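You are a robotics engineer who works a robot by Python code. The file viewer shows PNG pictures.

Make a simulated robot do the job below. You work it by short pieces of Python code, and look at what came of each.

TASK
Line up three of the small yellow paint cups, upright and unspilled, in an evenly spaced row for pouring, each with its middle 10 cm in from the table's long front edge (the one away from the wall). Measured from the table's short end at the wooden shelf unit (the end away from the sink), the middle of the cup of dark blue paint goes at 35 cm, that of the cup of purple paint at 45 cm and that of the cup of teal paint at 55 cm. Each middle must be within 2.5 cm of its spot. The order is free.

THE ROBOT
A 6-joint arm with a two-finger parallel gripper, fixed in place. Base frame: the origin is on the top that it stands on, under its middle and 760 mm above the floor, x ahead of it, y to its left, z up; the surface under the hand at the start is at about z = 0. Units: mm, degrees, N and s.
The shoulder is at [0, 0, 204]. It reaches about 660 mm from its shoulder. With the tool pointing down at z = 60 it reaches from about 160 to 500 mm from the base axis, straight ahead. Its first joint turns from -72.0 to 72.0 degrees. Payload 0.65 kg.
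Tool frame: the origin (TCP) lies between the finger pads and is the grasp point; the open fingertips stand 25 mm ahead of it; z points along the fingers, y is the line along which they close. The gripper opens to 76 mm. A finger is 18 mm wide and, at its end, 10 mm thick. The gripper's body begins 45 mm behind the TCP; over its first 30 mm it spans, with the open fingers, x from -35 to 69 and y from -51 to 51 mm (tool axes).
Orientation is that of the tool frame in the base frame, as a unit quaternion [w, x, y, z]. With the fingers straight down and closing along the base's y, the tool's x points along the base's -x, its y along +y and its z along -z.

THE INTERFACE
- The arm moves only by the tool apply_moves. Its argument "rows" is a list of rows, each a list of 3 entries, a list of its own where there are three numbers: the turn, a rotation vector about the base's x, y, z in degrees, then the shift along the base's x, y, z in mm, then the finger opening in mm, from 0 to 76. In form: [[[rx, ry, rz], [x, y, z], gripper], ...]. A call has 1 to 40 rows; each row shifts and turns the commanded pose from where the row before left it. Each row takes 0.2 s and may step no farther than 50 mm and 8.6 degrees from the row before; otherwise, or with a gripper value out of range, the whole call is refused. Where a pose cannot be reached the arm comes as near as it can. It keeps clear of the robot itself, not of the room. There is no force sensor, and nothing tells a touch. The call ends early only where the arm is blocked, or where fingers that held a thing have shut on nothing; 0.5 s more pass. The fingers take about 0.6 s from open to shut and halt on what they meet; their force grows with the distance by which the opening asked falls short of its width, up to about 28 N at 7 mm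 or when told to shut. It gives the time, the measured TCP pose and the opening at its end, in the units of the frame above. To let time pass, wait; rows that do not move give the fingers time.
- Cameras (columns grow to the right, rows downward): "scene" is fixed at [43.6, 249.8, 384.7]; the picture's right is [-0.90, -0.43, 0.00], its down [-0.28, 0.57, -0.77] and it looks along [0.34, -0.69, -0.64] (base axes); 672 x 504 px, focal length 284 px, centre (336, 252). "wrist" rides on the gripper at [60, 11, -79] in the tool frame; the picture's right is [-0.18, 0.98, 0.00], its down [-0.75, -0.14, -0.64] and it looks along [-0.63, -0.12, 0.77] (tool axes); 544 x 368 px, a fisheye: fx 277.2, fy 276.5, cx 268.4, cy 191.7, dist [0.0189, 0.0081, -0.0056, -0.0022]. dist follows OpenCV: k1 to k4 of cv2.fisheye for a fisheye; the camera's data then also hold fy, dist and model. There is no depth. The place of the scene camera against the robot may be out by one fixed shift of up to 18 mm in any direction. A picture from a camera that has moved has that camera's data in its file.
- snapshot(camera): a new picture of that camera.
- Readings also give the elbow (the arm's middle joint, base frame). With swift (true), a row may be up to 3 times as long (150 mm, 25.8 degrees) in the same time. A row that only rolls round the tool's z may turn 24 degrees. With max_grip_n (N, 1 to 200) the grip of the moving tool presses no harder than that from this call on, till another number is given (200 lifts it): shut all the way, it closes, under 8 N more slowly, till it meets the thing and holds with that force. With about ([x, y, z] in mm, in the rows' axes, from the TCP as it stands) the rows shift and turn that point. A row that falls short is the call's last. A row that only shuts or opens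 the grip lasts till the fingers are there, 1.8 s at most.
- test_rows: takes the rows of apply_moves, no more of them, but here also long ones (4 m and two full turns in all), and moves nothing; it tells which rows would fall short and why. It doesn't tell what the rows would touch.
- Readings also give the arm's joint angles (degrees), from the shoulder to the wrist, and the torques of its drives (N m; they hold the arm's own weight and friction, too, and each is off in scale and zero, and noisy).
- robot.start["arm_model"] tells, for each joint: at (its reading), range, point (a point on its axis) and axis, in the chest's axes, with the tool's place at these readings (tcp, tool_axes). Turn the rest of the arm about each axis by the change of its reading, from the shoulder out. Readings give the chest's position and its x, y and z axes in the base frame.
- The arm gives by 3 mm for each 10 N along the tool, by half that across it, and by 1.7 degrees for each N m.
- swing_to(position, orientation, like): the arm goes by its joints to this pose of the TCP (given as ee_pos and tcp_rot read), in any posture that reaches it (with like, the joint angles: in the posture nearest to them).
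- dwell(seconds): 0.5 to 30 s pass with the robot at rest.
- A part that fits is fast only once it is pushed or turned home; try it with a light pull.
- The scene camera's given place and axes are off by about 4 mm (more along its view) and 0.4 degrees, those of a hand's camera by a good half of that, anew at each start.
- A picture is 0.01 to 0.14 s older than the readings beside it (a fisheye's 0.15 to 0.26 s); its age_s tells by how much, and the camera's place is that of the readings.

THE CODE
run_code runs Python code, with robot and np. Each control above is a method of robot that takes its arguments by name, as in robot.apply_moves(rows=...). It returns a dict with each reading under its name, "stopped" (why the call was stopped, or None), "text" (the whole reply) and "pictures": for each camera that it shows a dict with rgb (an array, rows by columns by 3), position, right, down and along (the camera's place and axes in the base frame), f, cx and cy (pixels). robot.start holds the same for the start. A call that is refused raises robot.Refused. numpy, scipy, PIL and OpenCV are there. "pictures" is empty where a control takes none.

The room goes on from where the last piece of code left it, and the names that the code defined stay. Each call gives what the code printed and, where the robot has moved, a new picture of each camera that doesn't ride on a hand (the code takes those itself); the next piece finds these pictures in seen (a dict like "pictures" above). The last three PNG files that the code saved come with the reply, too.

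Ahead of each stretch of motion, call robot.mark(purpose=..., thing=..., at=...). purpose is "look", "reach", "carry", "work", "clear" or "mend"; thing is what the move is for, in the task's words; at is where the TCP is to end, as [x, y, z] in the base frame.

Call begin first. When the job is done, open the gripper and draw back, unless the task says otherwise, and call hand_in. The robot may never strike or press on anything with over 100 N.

Request:
begin()

```text
The code runs in /workdir/runs/start0.
time_s: 0.0
ee_pos: [304.0, 58.6, 242.7]
tcp_rot: [0.001, 0.0, 1.0, 0.0]
width: 76.2
joint angles: [-10.9, 2.8, 0.0, 88.7, 0.1, 89.9, 10.9]
joint torques: [-0.14, -3.91, -0.13, -3.8, -0.02, 0.0, 0.07]
elbow: [9.7, 1.2, 405.8]
chest position: [0.2, -0.0, 203.1]
chest axes: [[1.0, -0.0002, 0.0], [0.0002, 1.0, 0.0], [0.0, 0.0, 1.0]]
at 0 s; pictures: scene
```

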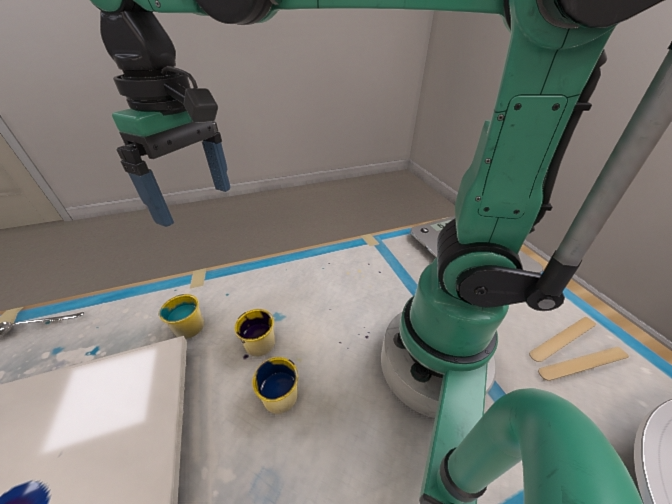

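```python
from PIL import Image
import cv2
print(robot.start.keys())
print(robot.start['arm_model'])
s=robot.snapshot(camera='scene'); w=robot.snapshot(camera='wrist')
print(s['text'],w['text'])
S0=s['pictures']['scene'];W0=w['pictures']['wrist']
for p in (S0,W0): print({k:v for k,v in p.items() if k!='rgb'})
Image.fromarray(S0['rgb']).resize((1344,1008),Image.LANCZOS).save('s0.png')
Image.fromarray(W0['rgb']).resize((1360,920),Image.LANCZOS).save('w0.png')
```

```text
dict_keys(['stopped', 'text', 'time_s', 'ee_pos', 'tcp_rot', 'width', 'joint angles', 'joint torques', 'elbow', 'chest position', 'chest axes', 'pictures', 'arm_model'])
{'at': [-10.94, 2.78, 0.0, 88.69, 0.1, 89.89, 10.89], 'range': [[-69.0, 69.0], [-52.0, 84.0], [0.0, 0.0], [28.0, 167.0], [-164.0, 164.0], [-115.0, 115.0], [-172.0, 172.0]], 'point': [[0.0, 0.0, -104.0], [0.0, 0.0, 0.0], [2.9, 0.6, 59.9], [9.5, 1.8, 199.8], [205.8, 39.8, 204.4], [304.0, 58.8, 204.4], [304.1, 58.9, 145.4]], 'axis': [[0.0, 0.0, -1.0], [0.0, 0.0, 0.0], [0.0, 0.0, 0.0], [0.0, 0.0, 0.0], [0.9818, 0.1897, 0.0], [-0.1897, 0.9818, 0.0017], [0.0016, 0.002, -1.0]], 'slides': [False, False, False, False, False, False, False], 'tcp': [304.3, 59.1, 38.4], 'tool_axes': [[-1.0, -0.0008, -0.0016], [-0.0008, 1.0, 0.002], [0.0016, 0.002, -1.0]]}
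taken taken
{'position': array([ 43.6, 249.8, 384.7]), 'right': array([-0.9005, -0.4348,  0.    ]), 'down': array([-0.277 ,  0.5738, -0.7708]), 'along': array([ 0.3351, -0.6941, -0.6371]), 'f': 283.8, 'cx': 336.0, 'cy': 252.0, 'age_s': 0.031}
{'position': array([244.3,  70.8, 320.7]), 'right': array([0.1835, 0.983 , 0.0028]), 'down': array([ 0.7519, -0.1421,  0.6438]), 'along': array([ 0.6332, -0.1159, -0.7652]), 'f': 277.2, 'cx': 268.4, 'cy': 191.7, 'fy': 276.5, 'dist': array([ 0.0189,  0.0081, -0.0056, -0.0022]), 'model': 'fisheye', 'age_s': 0.23}
at 0 s; pictures: s0.png, w0.png
```

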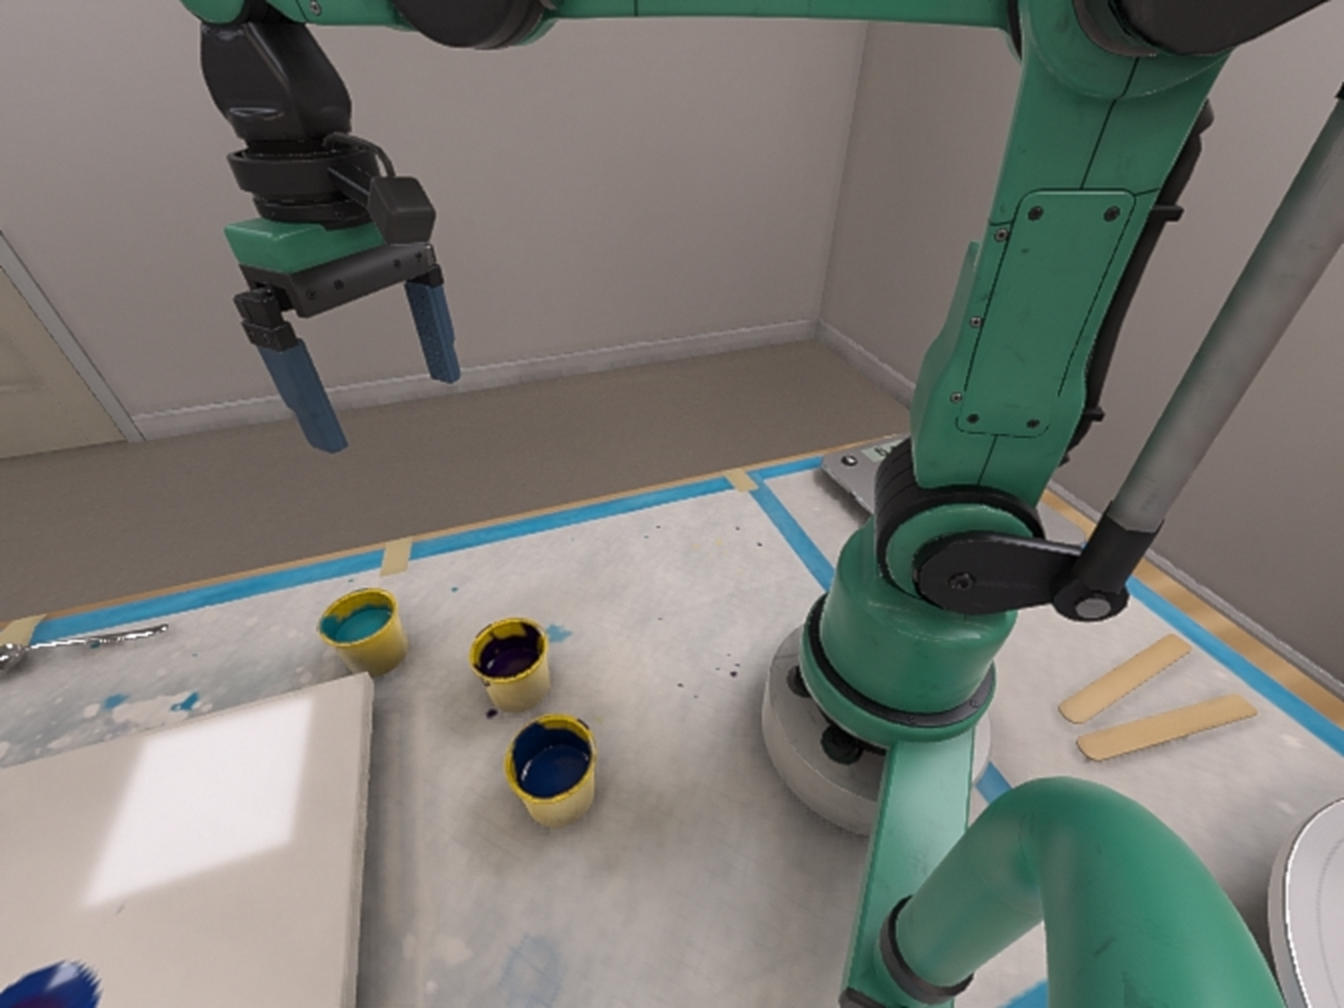

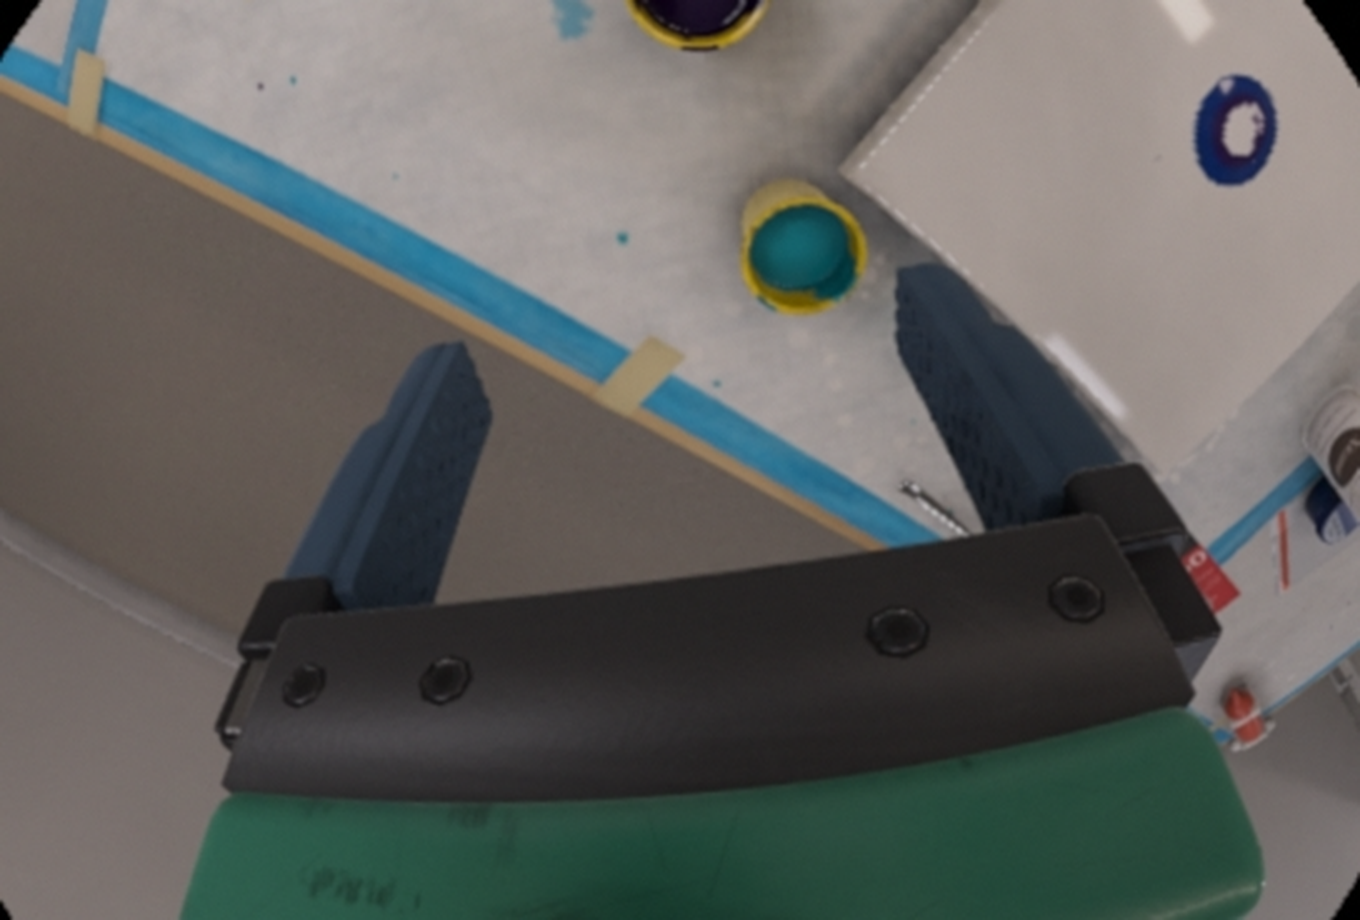

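```python
def proj(p,P):
    P=np.asarray(P,float); d=P-p['position']
    x=d@p['right'];y=d@p['down'];z=d@p['along']
    if p.get('model')=='fisheye':
        r=np.hypot(x,y)+1e-9; th=np.arctan2(r,z); k=p['dist']
        td=th*(1+k[0]*th**2+k[1]*th**4+k[2]*th**6+k[3]*th**8)
        u=p['cx']+p['f']*td*x/r; v=p['cy']+p['fy']*td*y/r
        bad=th>1.35
    else:
        u=p['cx']+p['f']*x/z; v=p['cy']+p['f']*y/z; bad=z<=1
    return np.stack([np.where(bad,-1e4,u),np.where(bad,-1e4,v)],-1)
def ray(p,u,v):
    if p.get('model')=='fisheye':
        a=(u-p['cx'])/p['f'];b=(v-p['cy'])/p['fy'];td=np.hypot(a,b)+1e-12;k=p['dist'];th=td
        for i in range(30): th=td/(1+k[0]*th**2+k[1]*th**4+k[2]*th**6+k[3]*th**8)
        d=np.sin(th)*(a*p['right']+b*p['down'])/td+np.cos(th)*p['along']
    else:
        d=(u-p['cx'])/p['f']*p['right']+(v-p['cy'])/p['f']*p['down']+p['along']
    return d/np.linalg.norm(d)
def hit(p,u,v,z=0):
    d=ray(p,u,v); return p['position']+d*(z-p['position'][2])/d[2]
def ortho(p,x0,x1,y0,y1,z=0,s=1.0,grid=100):
    xs=np.arange(x0,x1,1/s);ys=np.arange(y1,y0,-1/s)
    X,Y=np.meshgrid(xs,ys);uv=proj(p,np.stack([X,Y,np.full_like(X,z)],-1)).astype(np.float32)
    im=cv2.remap(p['rgb'],uv[...,0],uv[...,1],cv2.INTER_CUBIC)
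    if grid:
      for x in range(int(np.ceil(x0/grid))*grid,x1,grid):
        c=int((x-x0)*s);cv2.line(im,(c,0),(c,im.shape[0]),(255,80,80),1);cv2.putText(im,str(x),(c+2,12),0,0.4,(255,255,0),1)
      for y in range(int(np.ceil(y0/grid))*grid,y1,grid):
        r=int((y1-y)*s);cv2.line(im,(0,r),(im.shape[1],r),(255,80,80),1);cv2.putText(im,str(y),(2,r-2),0,0.4,(255,255,0),1)
    return im
Image.fromarray(ortho(S0,-500,800,-600,500)).save('o1.png')
Image.fromarray(ortho(W0,-200,1300,-500,1000,s=0.8)).save('o2.png')
def crop(p,u0,v0,u1,v1,k,name):
    Image.fromarray(p['rgb'][v0:v1,u0:u1]).resize(((u1-u0)*k,(v1-v0)*k),Image.BICUBIC).save(name)
crop(S0,380,180,672,400,5,'c.png')
```

```text
at 0 s; pictures: o1.png, o2.png, c.png
```

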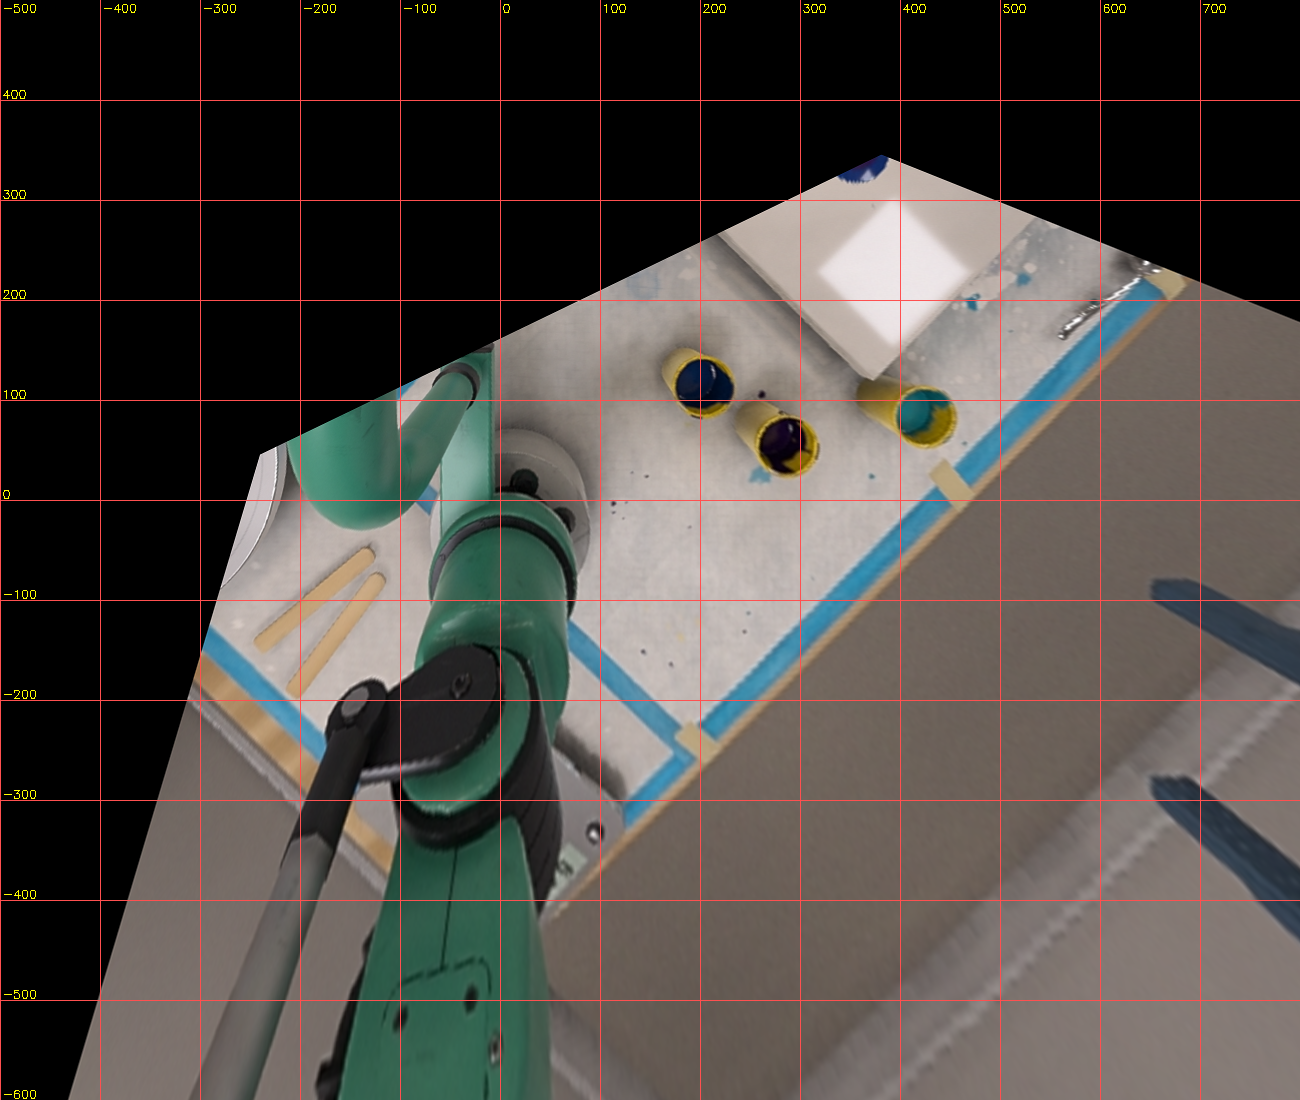

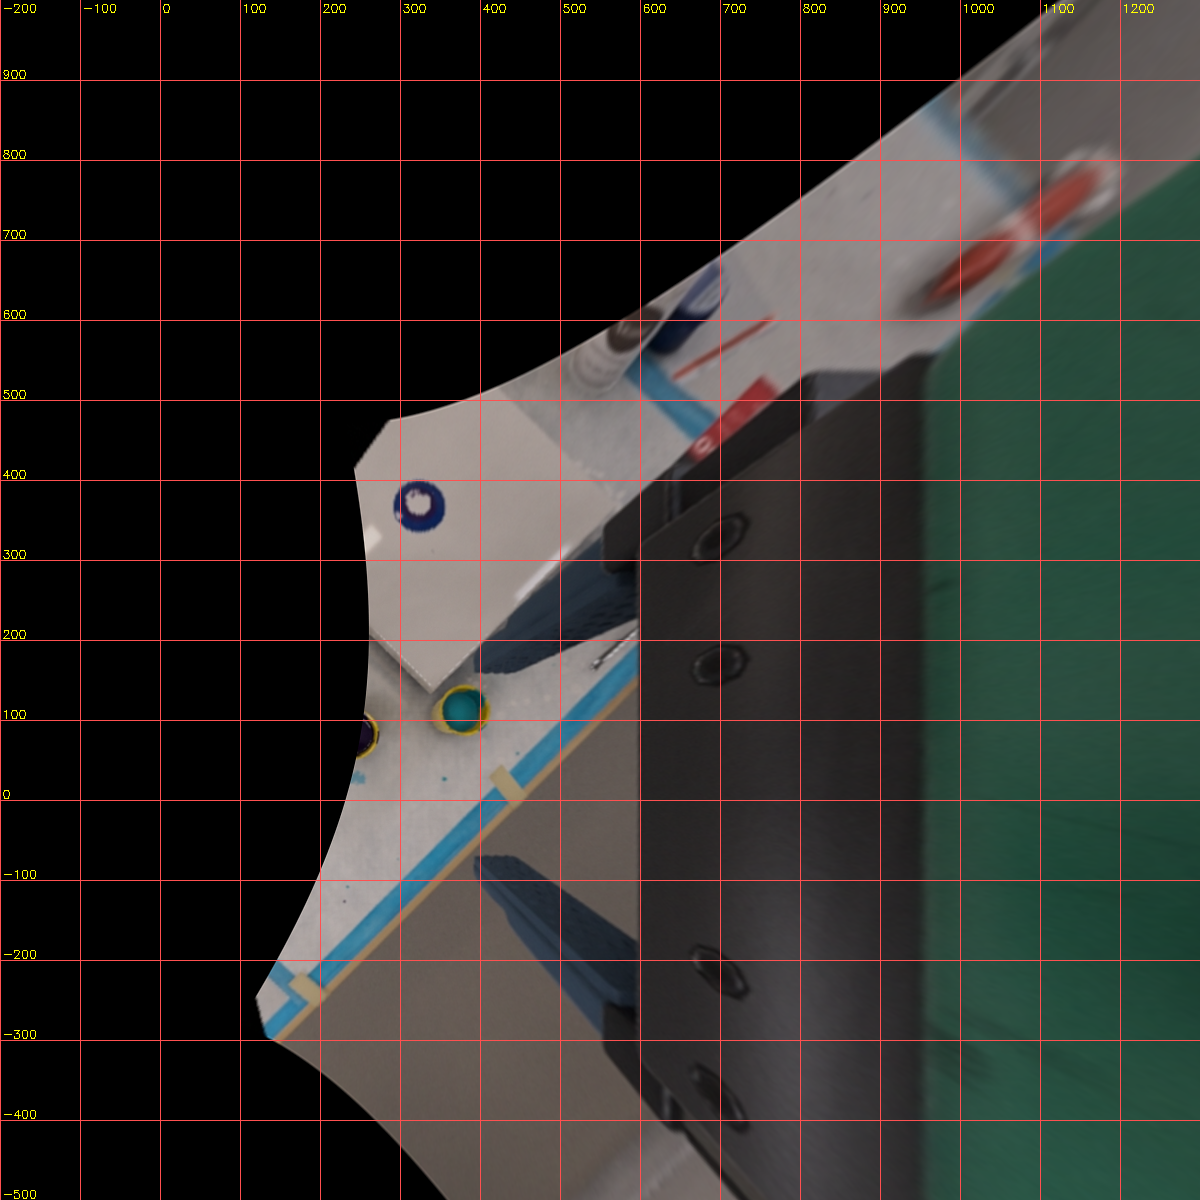

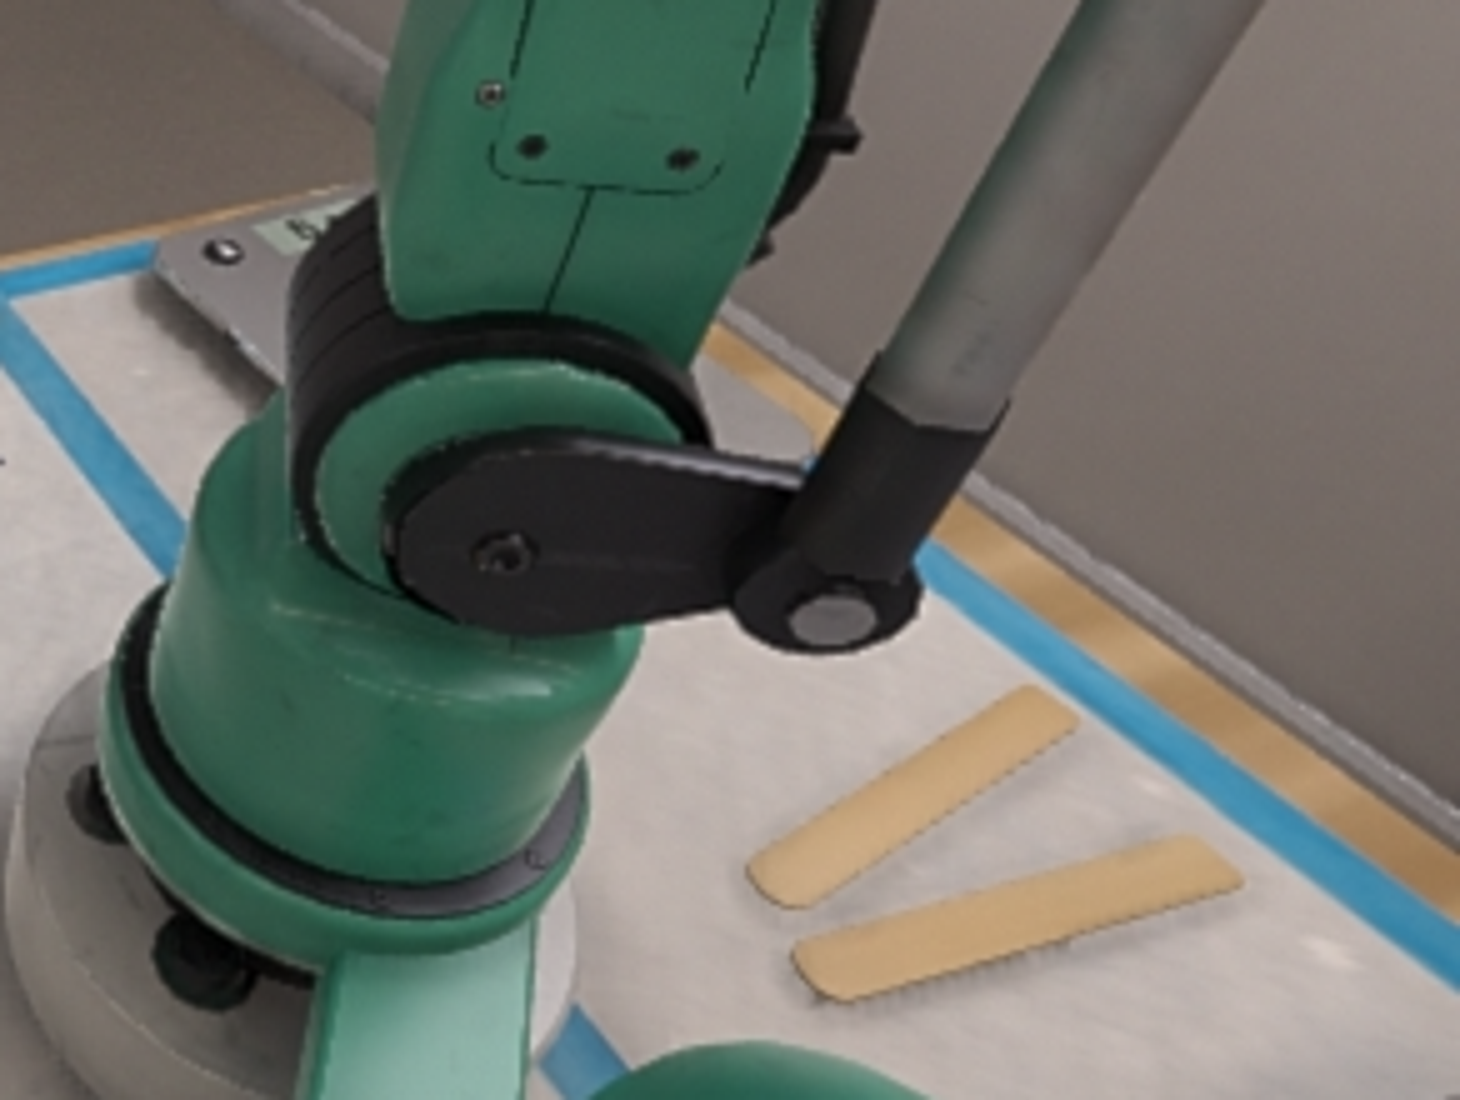

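```python
def cropg(p,u0,v0,u1,v1,k,name,pts=None,g=10):
    im=np.array(Image.fromarray(p['rgb'][v0:v1,u0:u1]).resize(((u1-u0)*k,(v1-v0)*k),Image.BICUBIC))
    for u in range((u0//g+1)*g,u1,g):
        c=int((u-u0+.5)*k);cv2.line(im,(c,0),(c,8),(255,0,0),1);cv2.putText(im,str(u),(c-10,20),0,0.35,(255,0,0),1)
    for v in range((v0//g+1)*g,v1,g):
        r=int((v-v0+.5)*k);cv2.line(im,(0,r),(8,r),(255,0,0),1);cv2.putText(im,str(v),(10,r+4),0,0.35,(255,0,0),1)
    if pts is not None:
        for u,v in pts: cv2.circle(im,(int(round((u-u0+.5)*k)),int(round((v-v0+.5)*k))),1,(255,0,0),-1)
    Image.fromarray(im).save(name)
cropg(S0,140,250,320,430,7,'a.png')
cropg(S0,100,110,260,240,8,'b.png')
cropg(W0,220,0,400,180,7,'c.png')
```

```text
at 0 s; pictures: a.png, b.png, c.png
```

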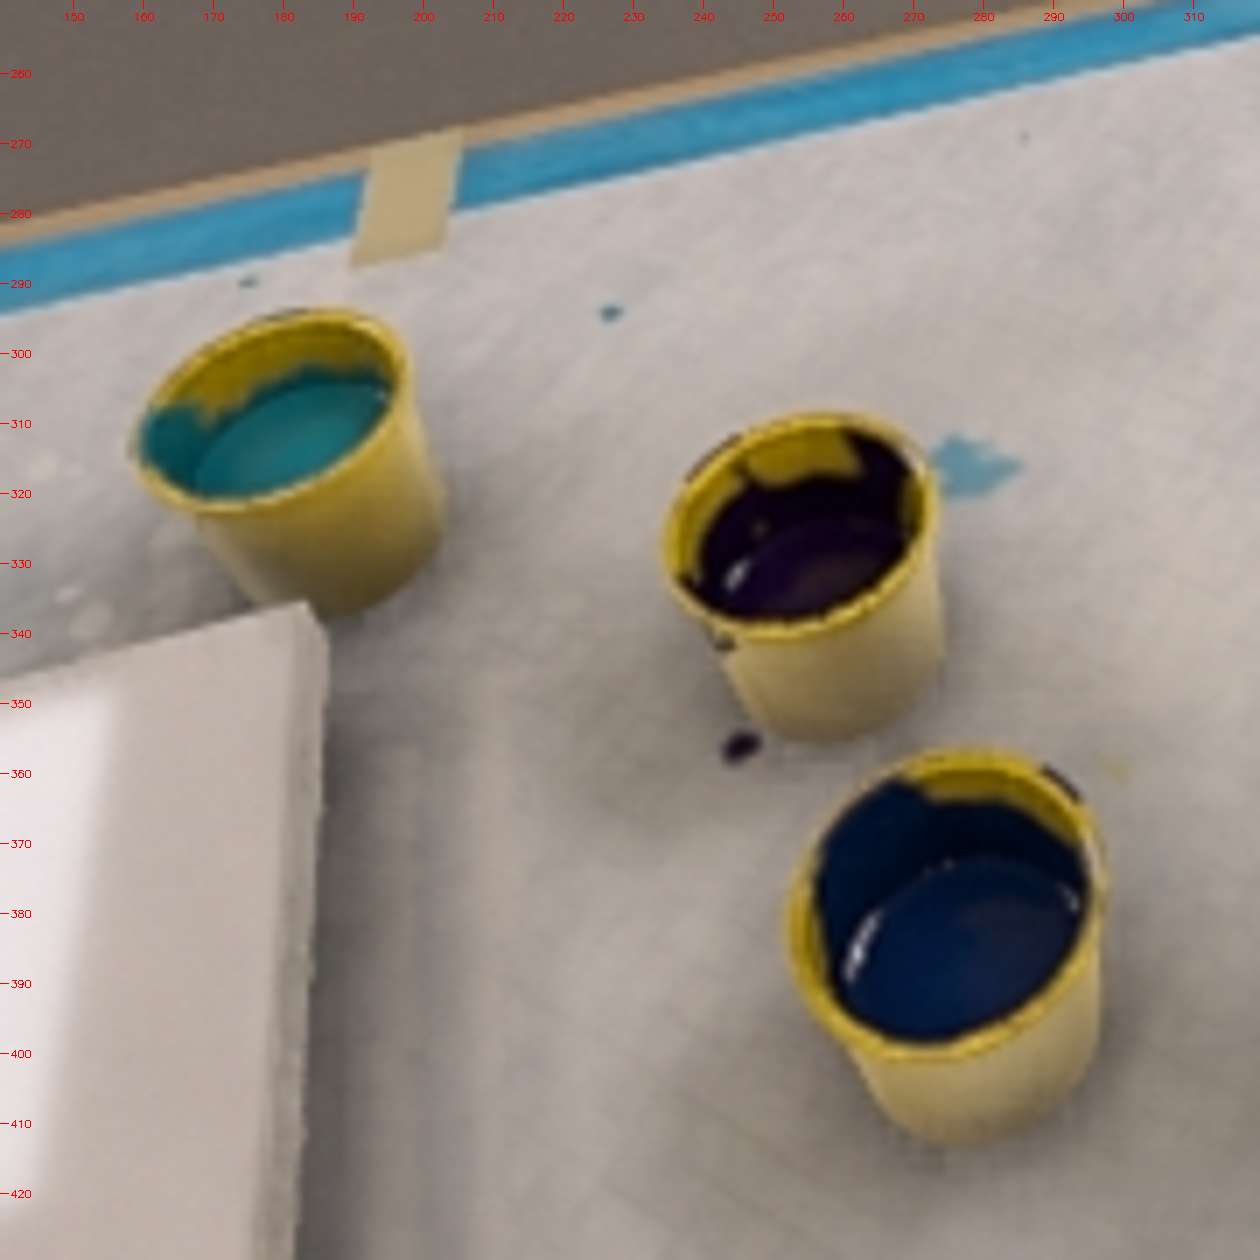

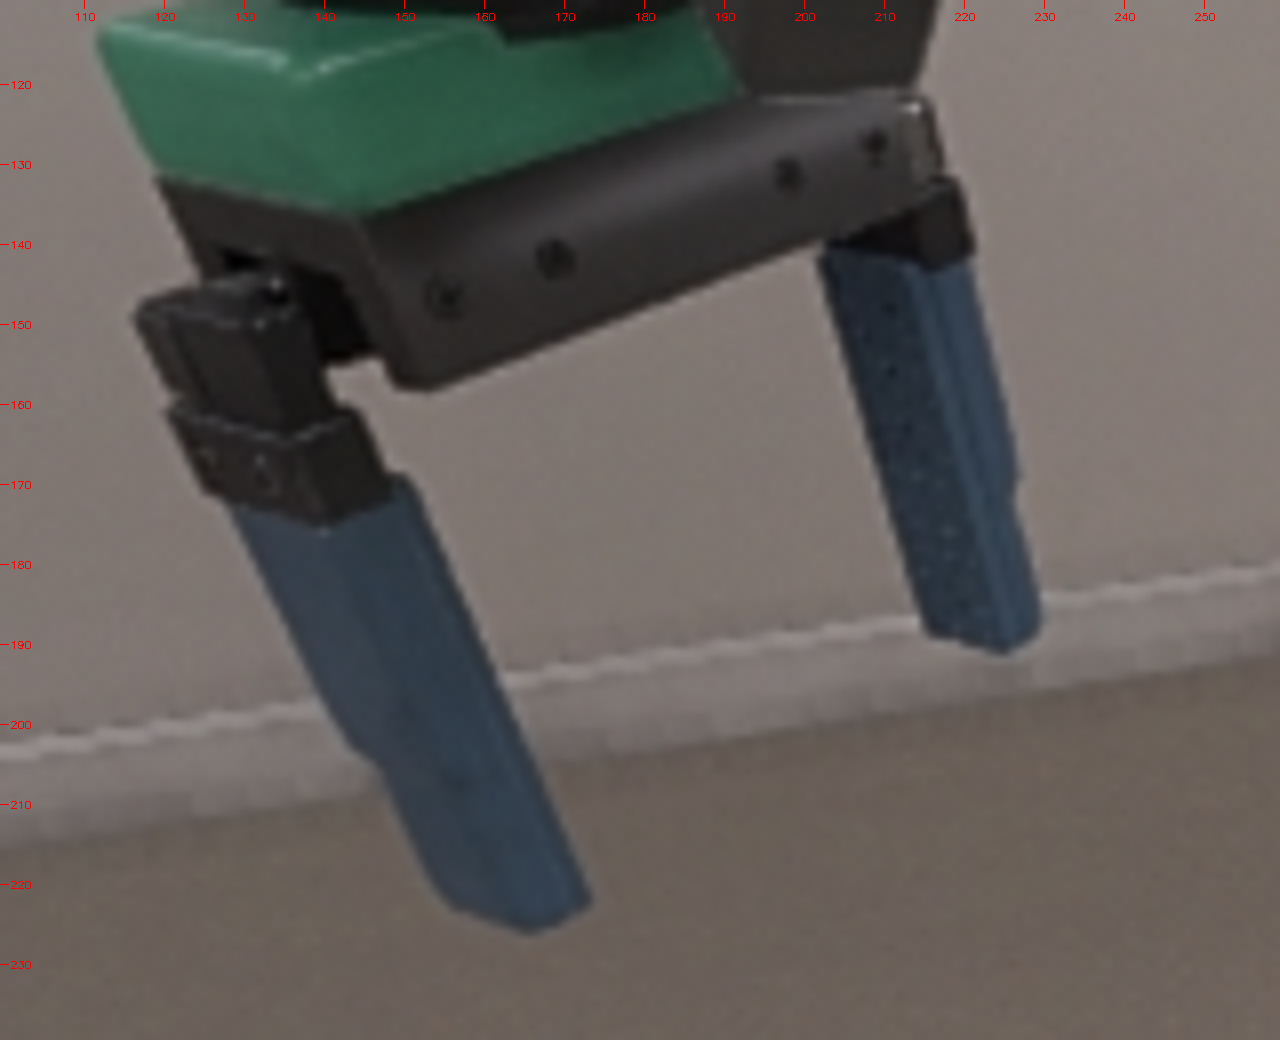

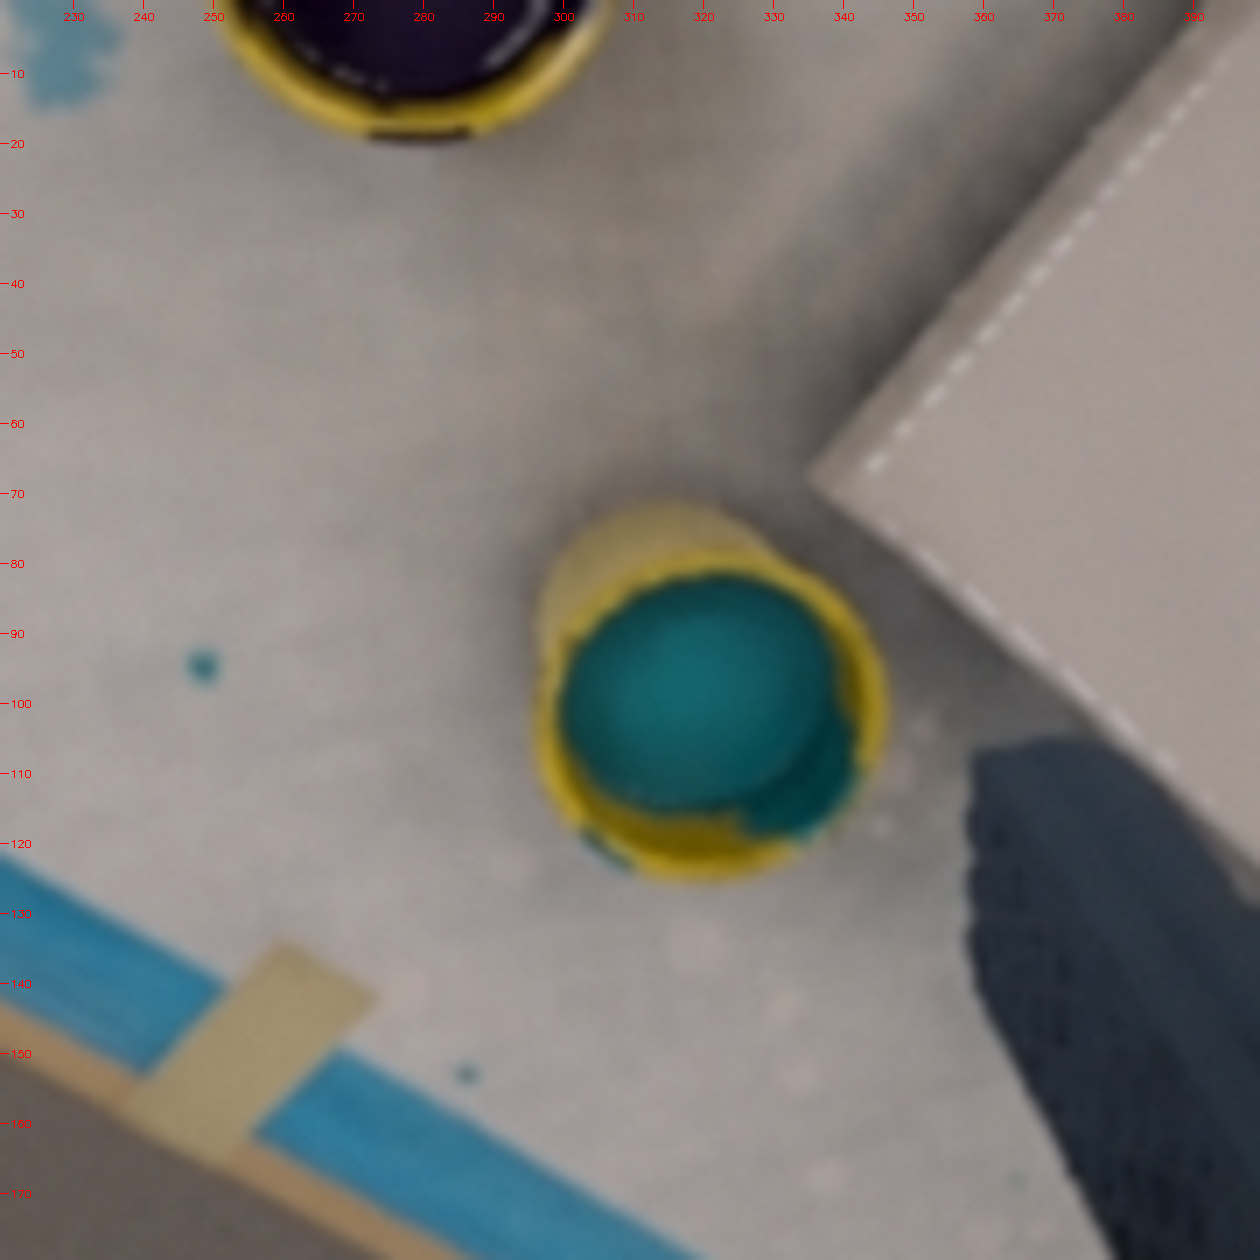

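```python
cropg(S0,300,205,460,300,8,'a.png')
cropg(W0,0,0,180,110,7,'b.png')
cropg(S0,0,280,130,350,8,'c.png')
```

```text
at 0 s; pictures: a.png, b.png, c.png
```

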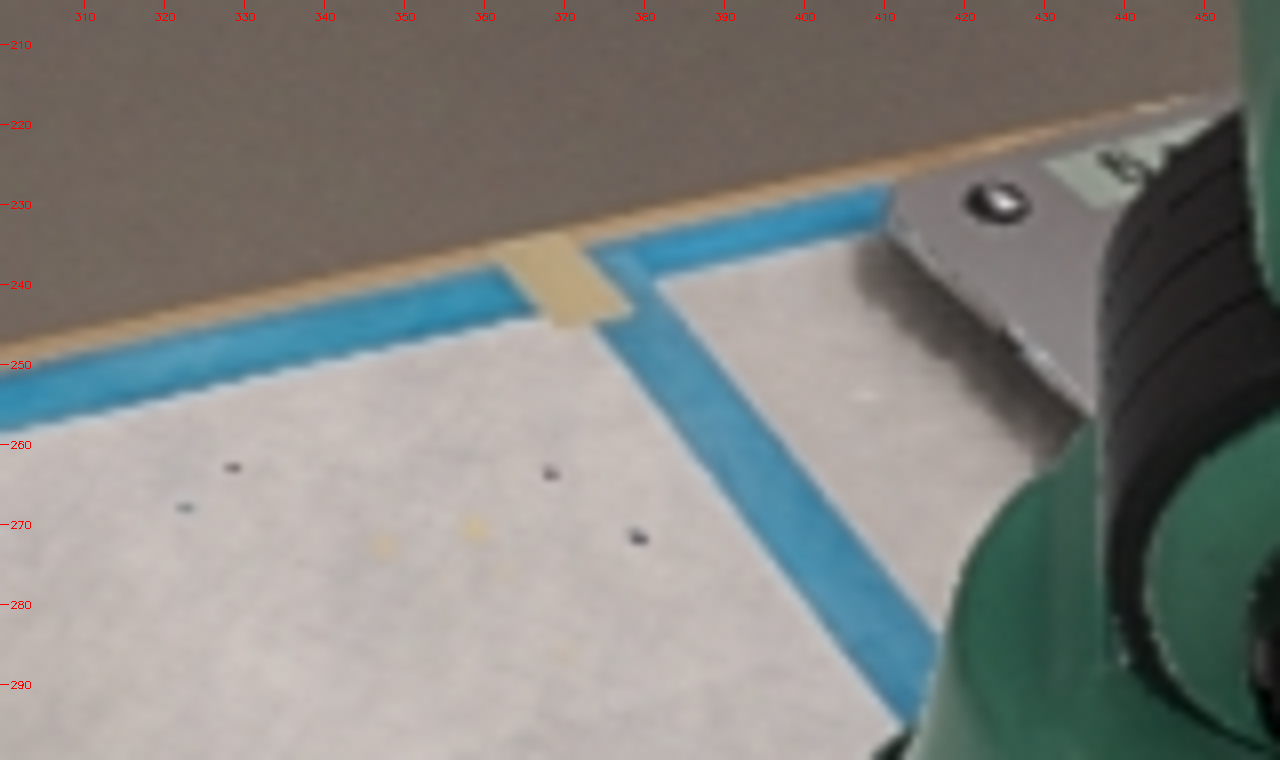

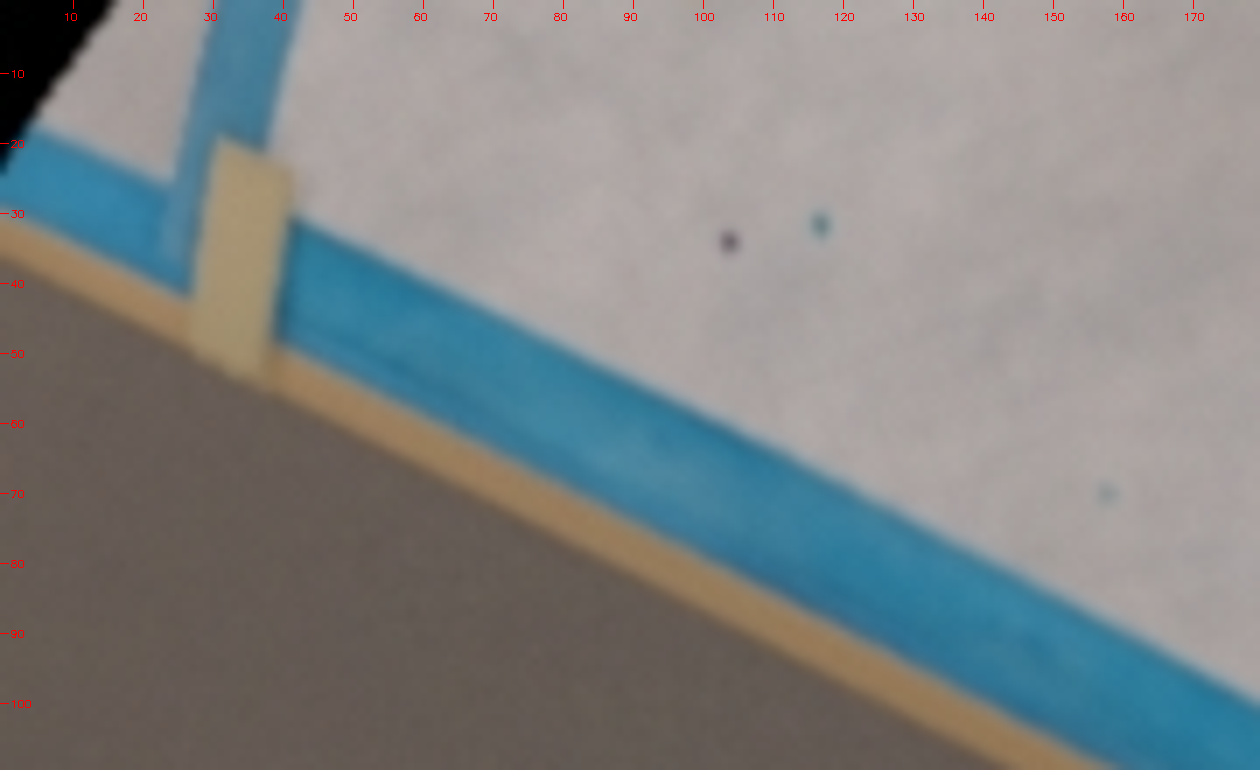

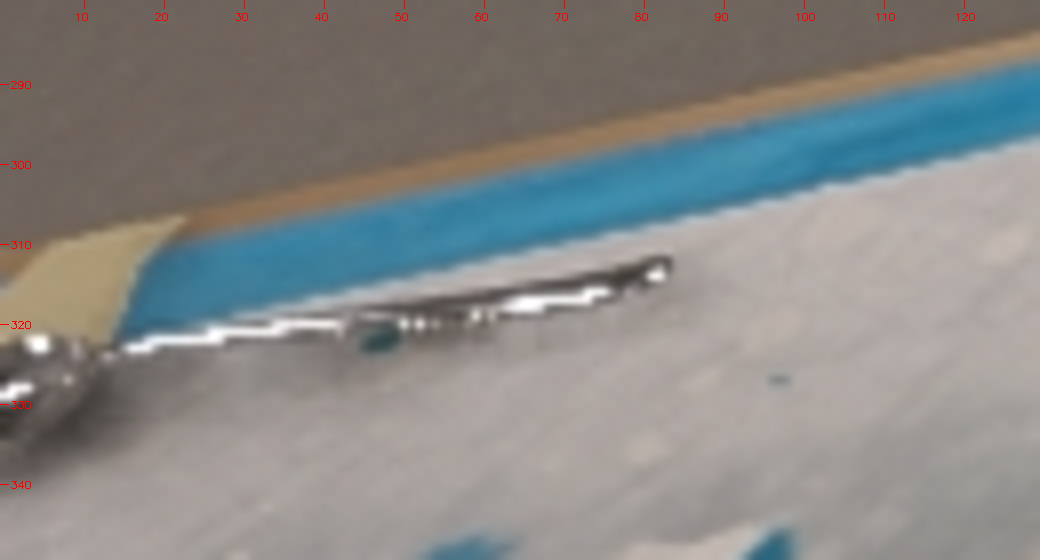

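```python
from scipy.optimize import least_squares
from scipy.spatial.transform import Rotation as Rot
def adj(p,t,r,dc=0):
    q=dict(p);R=Rot.from_rotvec(np.radians(r)).as_matrix()
    q['position']=p['position']+t
    for k in('right','down','along'):q[k]=R@p[k]
    q['cx']=p['cx']+dc;q['cy']=p['cy']+dc
    return q
M=[((226.7,294.2),(248.5,94.7)),((174.9,289.8),(286.2,153.0)),((285.9,269.0),(157.6,70.0)),((328.6,262.9),(103.7,34.1)),((322.6,268.0),(116.8,31.6)),
((189.3,287.9),(273.5,141.9)),((202.8,284.9),(260,133.4)),((368.8,245.6),(41.5,23.7)),((378.7,243.5),(30.6,18.5)),((96.9,327),(364.8,168.3))]
for a,b in M: print(hit(S0,*a).round(1),hit(W0,*b).round(1))
tcp=np.array([304,58.6,242.7])
# inner tip edge corner facing the base
F=[((173.2,222.3),tcp+[-7.5,38,-25]),((224.5,191.2),tcp+[-7.5,-38,-25]),((215.3,188.8),tcp+[7.5,-38,-25])]
print([proj(S0,P) for _,P in F])
def res(x,wf=1):
    s=adj(S0,x[:3],x[3:6],-.5);w=adj(W0,x[6:9],x[9:12]);r=[]
    for a,b in M: r+=list((proj(s,hit(w,*b,z=x[12]))-a)/0.4)
    for a,P in F: r+=list(wf*(proj(s,P)-a)/1.5)
    r+=list(x[:3]/10)+list(x[3:6]/.3)+list(x[6:9]/2)+list(x[9:12]/.2)+[(x[12]-.5)/1]
    return r
for wf in(0,1):
    o=least_squares(res,np.zeros(13),args=(wf,));print(o.x.round(2),np.round(o.fun,1))
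X=o.x;S=adj(S0,X[:3],X[3:6],-.5);W=adj(W0,X[6:9],X[9:12])
Image.fromarray(ortho(S,-350,500,-450,300,s=1.5,z=X[12])).save('o1.png')
```

```text
[371.5  23.9  -0. ] [354.7  26.7   0. ]
[464.5  56.9   0. ] [446.3  58.7   0. ]
[312.4 -78.4   0. ] [296.8 -73.4   0. ]
[ 244.4 -131.4    0. ] [ 229.9 -126.3    0. ]
[ 248.2 -112.7    0. ] [ 233.8 -107.8    0. ]
[444.5  42.    0. ] [426.   44.7   0. ]
[427.9  25.5   0. ] [410.1  29.7  -0. ]
[ 190.9 -220.3    0. ] [ 175.2 -214.     0. ]
[ 173.9 -236.8    0. ] [ 158.8 -229.9    0. ]
[510.5 169.2   0. ] [491.7 169.6   0. ]
[array([182.28373602, 224.10845826]), array([232.21344686, 192.97221223]), array([222.89132768, 190.48813297])]
[-7.58  0.87 -4.33 -0.04  0.18 -0.15  0.3  -0.03 -0.01  0.07 -0.09  0.06
  0.55] [ 0.6 -0.2  0.6 -0.7 -0.6  0.1 -0.7 -0.4 -0.6 -0.5  0.6  0.2 -1.1  1.1
  1.   0.2  0.3  0.3 -0.1  0.   0.  -0.   0.  -0.   0.  -0.  -0.8  0.1
 -0.4 -0.1  0.6 -0.5  0.2 -0.  -0.   0.3 -0.4  0.3  0. ]
[-7.51 -1.9   0.09  0.13  0.3  -0.14  0.72 -2.24  2.13 -0.04 -0.18  0.03
  0.77] [ 0.5 -0.   0.6 -0.7 -0.7  0.2 -0.8 -0.3 -0.7 -0.4  0.5  0.2 -1.2  1.1
  1.1  0.2  0.4  0.3  0.2  0.1  0.2 -0.6  0.  -0.5 -0.  -0.6 -0.8 -0.2
  0.   0.4  1.  -0.5  0.4 -1.1  1.1 -0.2 -0.9  0.2  0.3]
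at 0 s; pictures: o1.png
```

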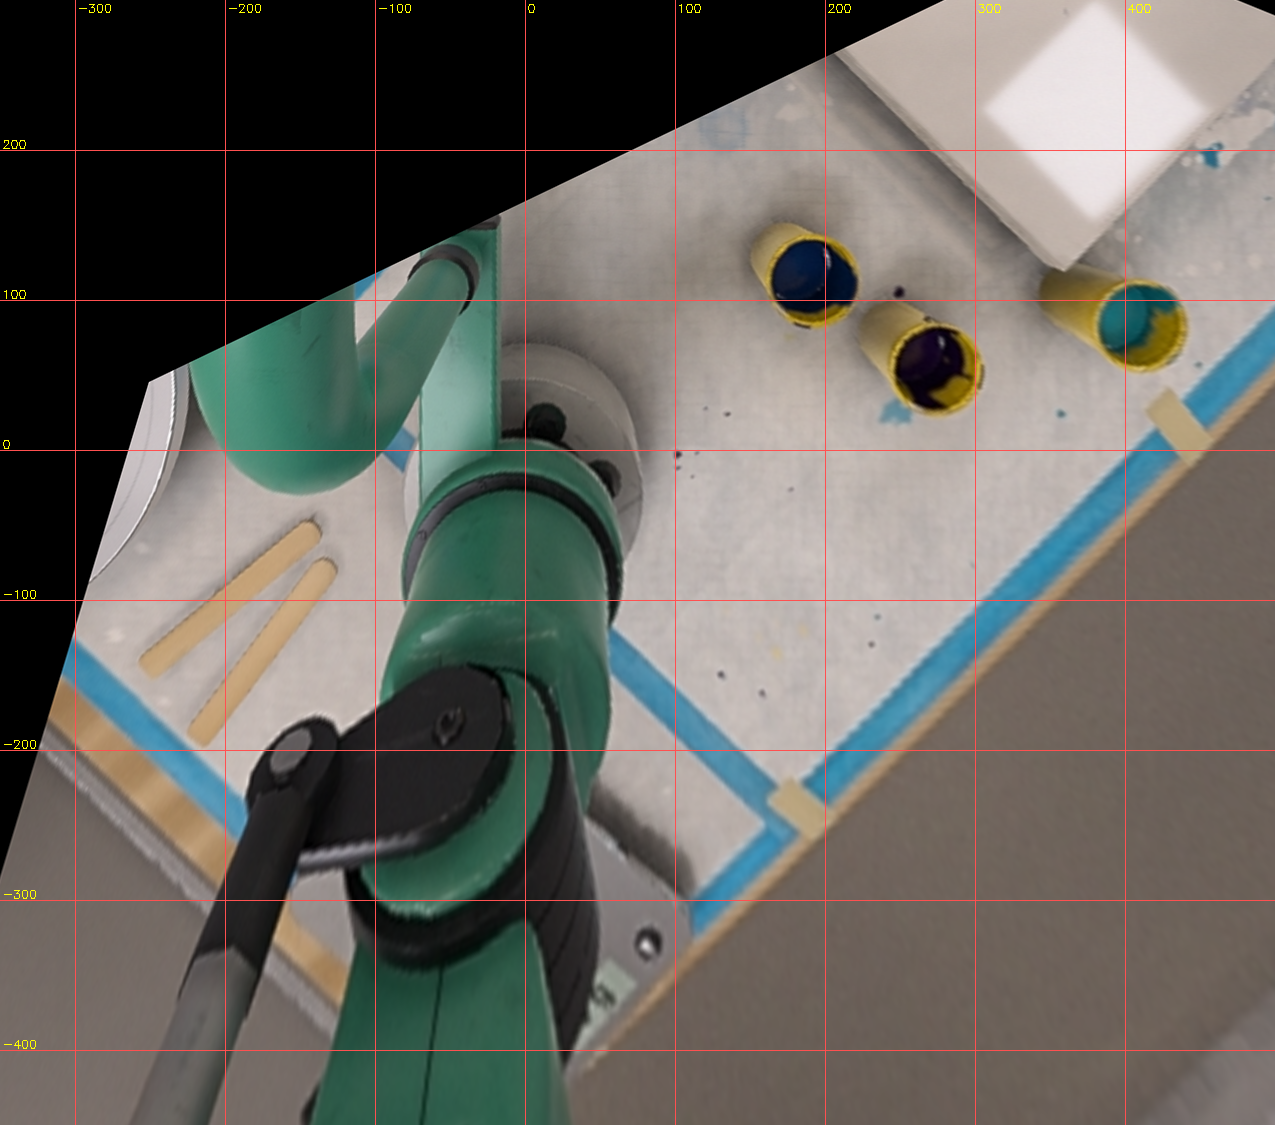

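```python
from scipy.ndimage import map_coordinates as mc
def samp(p,P):
    uv=proj(p,P);return np.stack([mc(p['rgb'][...,c].astype(float),[uv[...,1],uv[...,0]],order=1) for c in range(3)],-1)
U=np.array([1,1,0])/2**.5;V=np.array([-1,1,0])/2**.5
def edge(p,P0,d,t):
    c=samp(p,P0+t[:,None]*d);g=c[:,0]-c[:,2]*0.7
    i=np.argmax(g);lo=np.median(g[-20:]);th=(g[i]+lo)/2
    j=i+np.argmax(g[i:]<th);return t[j]
t=np.arange(295,345,.25)
for u in(-120,-80,0,50,100,150,200,250,380,450,550): print('front',u,edge(S,U*u,-V,t),edge(W,U*u,-V,t))
t=np.arange(320,400,.25)
for v in(-175,-160,-150,-130,-50,-30,0,30,60,80): print('end',v,edge(S,V*v,-U,t))
def c7(pts,u0,v0,k=7): return [(u0+a/k-.5,v0+b/k-.5) for a,b in pts]
rimS={'teal':c7([(130,445),(150,395),(200,352),(260,320),(330,308),(385,324),(411,370),(400,420),(355,470),(290,503),(220,516),(160,497)],140,250),
'purple':c7([(663,545),(680,490),(730,440),(820,411),(890,425),(935,470),(938,520),(905,580),(850,622),(780,640),(715,627),(675,590)],140,250),
'blue':c7([(786,925),(805,850),(860,785),(960,748),(1040,764),(1092,815),(1108,890),(1085,965),(1020,1035),(930,1063),(850,1042),(805,990)],140,250)}
botS={'teal':c7([(447,510),(435,555),(395,595),(345,617)],140,250),'purple':c7([(945,650),(925,697),(880,730),(820,744),(765,730)],140,250),'blue':c7([(1098,1040),(1075,1090),(1020,1133),(960,1146),(905,1130)],140,250)}
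rimW={'teal':c7([(534,730),(555,650),(610,585),(720,550),(810,575),(870,635),(889,710),(868,790),(800,855),(700,883),(620,866),(560,810)],220,0),
'purple':c7([(220,20),(260,80),(330,126),(420,145),(500,126),(570,78),(610,15)],220,0)}
botW={'teal':c7([(540,600),(565,550),(610,515),(670,499),(720,510)],220,0)}
names=['blue','purple','teal']
def resc(x):
    r=[];h,R,rb=x[6:9]
    for i,n in enumerate(names):
        c=x[2*i:2*i+2]
        for p,D,z,rr in((S,rimS,h,R),(S,botS,1,rb),(W,rimW,h,R),(W,botW,1,rb)):
            for a in D.get(n,[]): r.append(np.linalg.norm(hit(p,*a,z=z)[:2]-c)-rr)
    return r
o=least_squares(resc,[175,130,245,80,365,105,50,27,22]);print(o.x.round(1),np.std(o.fun));C={n:o.x[2*i:2*i+2] for i,n in enumerate(names)}
def tri(obs):
    A=np.zeros((3,3));b=np.zeros(3)
    for p,uv in obs:
        d=ray(p,*uv);m=np.eye(3)-np.outer(d,d);A+=m;b+=m@p['position']
    P=np.linalg.solve(A,b);return P.round(1),[(proj(p,P)-uv).round(1) for p,uv in obs]
print('canvas top corner',tri([(S,(183.3,335.2)),(W,(339.5,71.5))]),'bottom',tri([(S,(186.5,341)),(W,(334.5,67.3))]))
```

```text
front -120 323.0 296.75
front -80 323.25 325.25
front 0 323.0 325.25
front 50 323.5 325.25
front 100 323.0 325.25
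front 150 322.75 325.0
front 200 323.25 325.25
front 250 323.25 325.0
front 380 323.0 325.25
front 450 323.25 325.25
front 550 323.75 325.75
end -175 353.75
end -160 351.0
end -150 350.75
end -130 352.75
end -50 351.25
end -30 351.5
end 0 351.75
end 30 352.0
end 60 352.25
end 80 354.25
[171.8 129.9 243.2  78.6 362.1 104.2  49.7  27.4  21.5] 0.4354168232089176
canvas top corner (array([335.2, 129.5,  30.4]), [array([-0.8,  0.1]), array([-0.7, -0.6])]) bottom (array([335.5, 128.4,  14.1]), [array([ 0.2, -0. ]), array([0.2, 0.1])])
at 0 s; pictures: none, as the robot has not moved
```

```python
T={n:(U*(-352+d)+V*(-224))[:2] for n,d in zip(names,(350,450,550))};print(T)
last=robot.start
def yaw_of(r):
    q=r['tcp_rot'];R=Rot.from_quat([q[1],q[2],q[3],q[0]]).as_matrix();return np.degrees(np.arctan2(R[1,1],R[0,1]))-90
def path(pts,rad=35):
    pts=[np.array(p,float) for p in pts];out=[pts[0]]
    for a,b,c in zip(pts,pts[1:],pts[2:]):
        la,lc=np.linalg.norm(a-b),np.linalg.norm(c-b)
        p0=b+(a-b)/la*min(rad,la*.5);p1=b+(c-b)/lc*min(rad,lc*.5)
        for s in np.linspace(0,1,15): out.append((1-s)**2*p0+2*s*(1-s)*b+s*s*p1)
    out.append(pts[-1]);return np.array(out)
def mkrows(wps,grip,dyaw=0,speed=120,rad=35,nmin=4):
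    P=path([last['ee_pos']]+list(wps),rad);L=np.r_[0,np.cumsum(np.linalg.norm(np.diff(P,axis=0),axis=1))]
    n=max(nmin,int(np.ceil(L[-1]/speed/.2)),int(np.ceil(abs(dyaw)*1.6/8.4)))
    s=(1-np.cos(np.linspace(0,np.pi,n+1)))/2
    Q=np.stack([np.interp(s*L[-1],L,P[:,k]) for k in range(3)],1)
    return [[[0,0,float(dyaw*(s[i+1]-s[i]))],[float(v) for v in Q[i+1]-Q[i]],float(grip)] for i in range(n)]
def go(rows,**k):
    global last
    last=robot.apply_moves(rows=rows,**k);print(last['text']);return last
rows=mkrows([[*C['teal'],150],[*C['teal'],105]],76,dyaw=-45-yaw_of(last))
print(robot.test_rows(rows=rows)['text'])
# check the whole plan for reach
p=np.array(last['ee_pos']);rr=[];first=True
for n in('teal','purple','blue'):
    for q in([*C[n],115],[*C[n],42],[*C[n],115],[*T[n],115],[*T[n],42],[*T[n],115]):
        rr.append([[0,0,-45 if first else 0],[float(v) for v in np.array(q)-p],76]);p=np.array(q);first=False
print(robot.test_rows(rows=rr)['text'])
robot.mark(purpose='reach',thing='cup of teal paint',at=[float(C['teal'][0]),float(C['teal'][1]),42.])
go(rows)
W1=robot.snapshot(camera='wrist')['pictures']['wrist']
def circ(c,r,z,n=60):
    a=np.linspace(0,2*np.pi,n);return np.stack([c[0]+r*np.cos(a),c[1]+r*np.sin(a),np.full(n,z)],1)
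cropg(W1,0,0,544,368,3,'a.png',pts=np.r_[proj(W1,circ(C['teal'],27.4,49.7)),proj(W1,circ(C['teal'],21.5,1))],g=20)
```

```text
{'blue': array([ 156.97770542, -159.80613255]), 'purple': array([227.68838354, -89.09545443]), 'teal': array([298.39906166, -18.38477631])}
every row is in reach
every row is in reach
time_s: 2.3
ee_pos: [362.7, 105.1, 103.8]
tcp_rot: [0.002, 0.384, 0.923, -0.001]
width: 76.2
joint angles: [-16.2, 32.1, 0.0, 120.9, -0.2, 89.9, 61.4]
joint torques: [-0.7, -6.32, -0.15, -3.61, 0.02, -0.02, -0.01]
elbow: [102.2, 27.1, 372.6]
joints allow a turn about the tool's z of: [110.0, -230.0]
chest position: [0.2, -0.0, 203.1]
chest axes: [[1.0, 0.0, 0.0], [0.0, 1.0, 0.0], [0.0, 0.0, 1.0]]
at 2 s; pictures: scene, a.png
```

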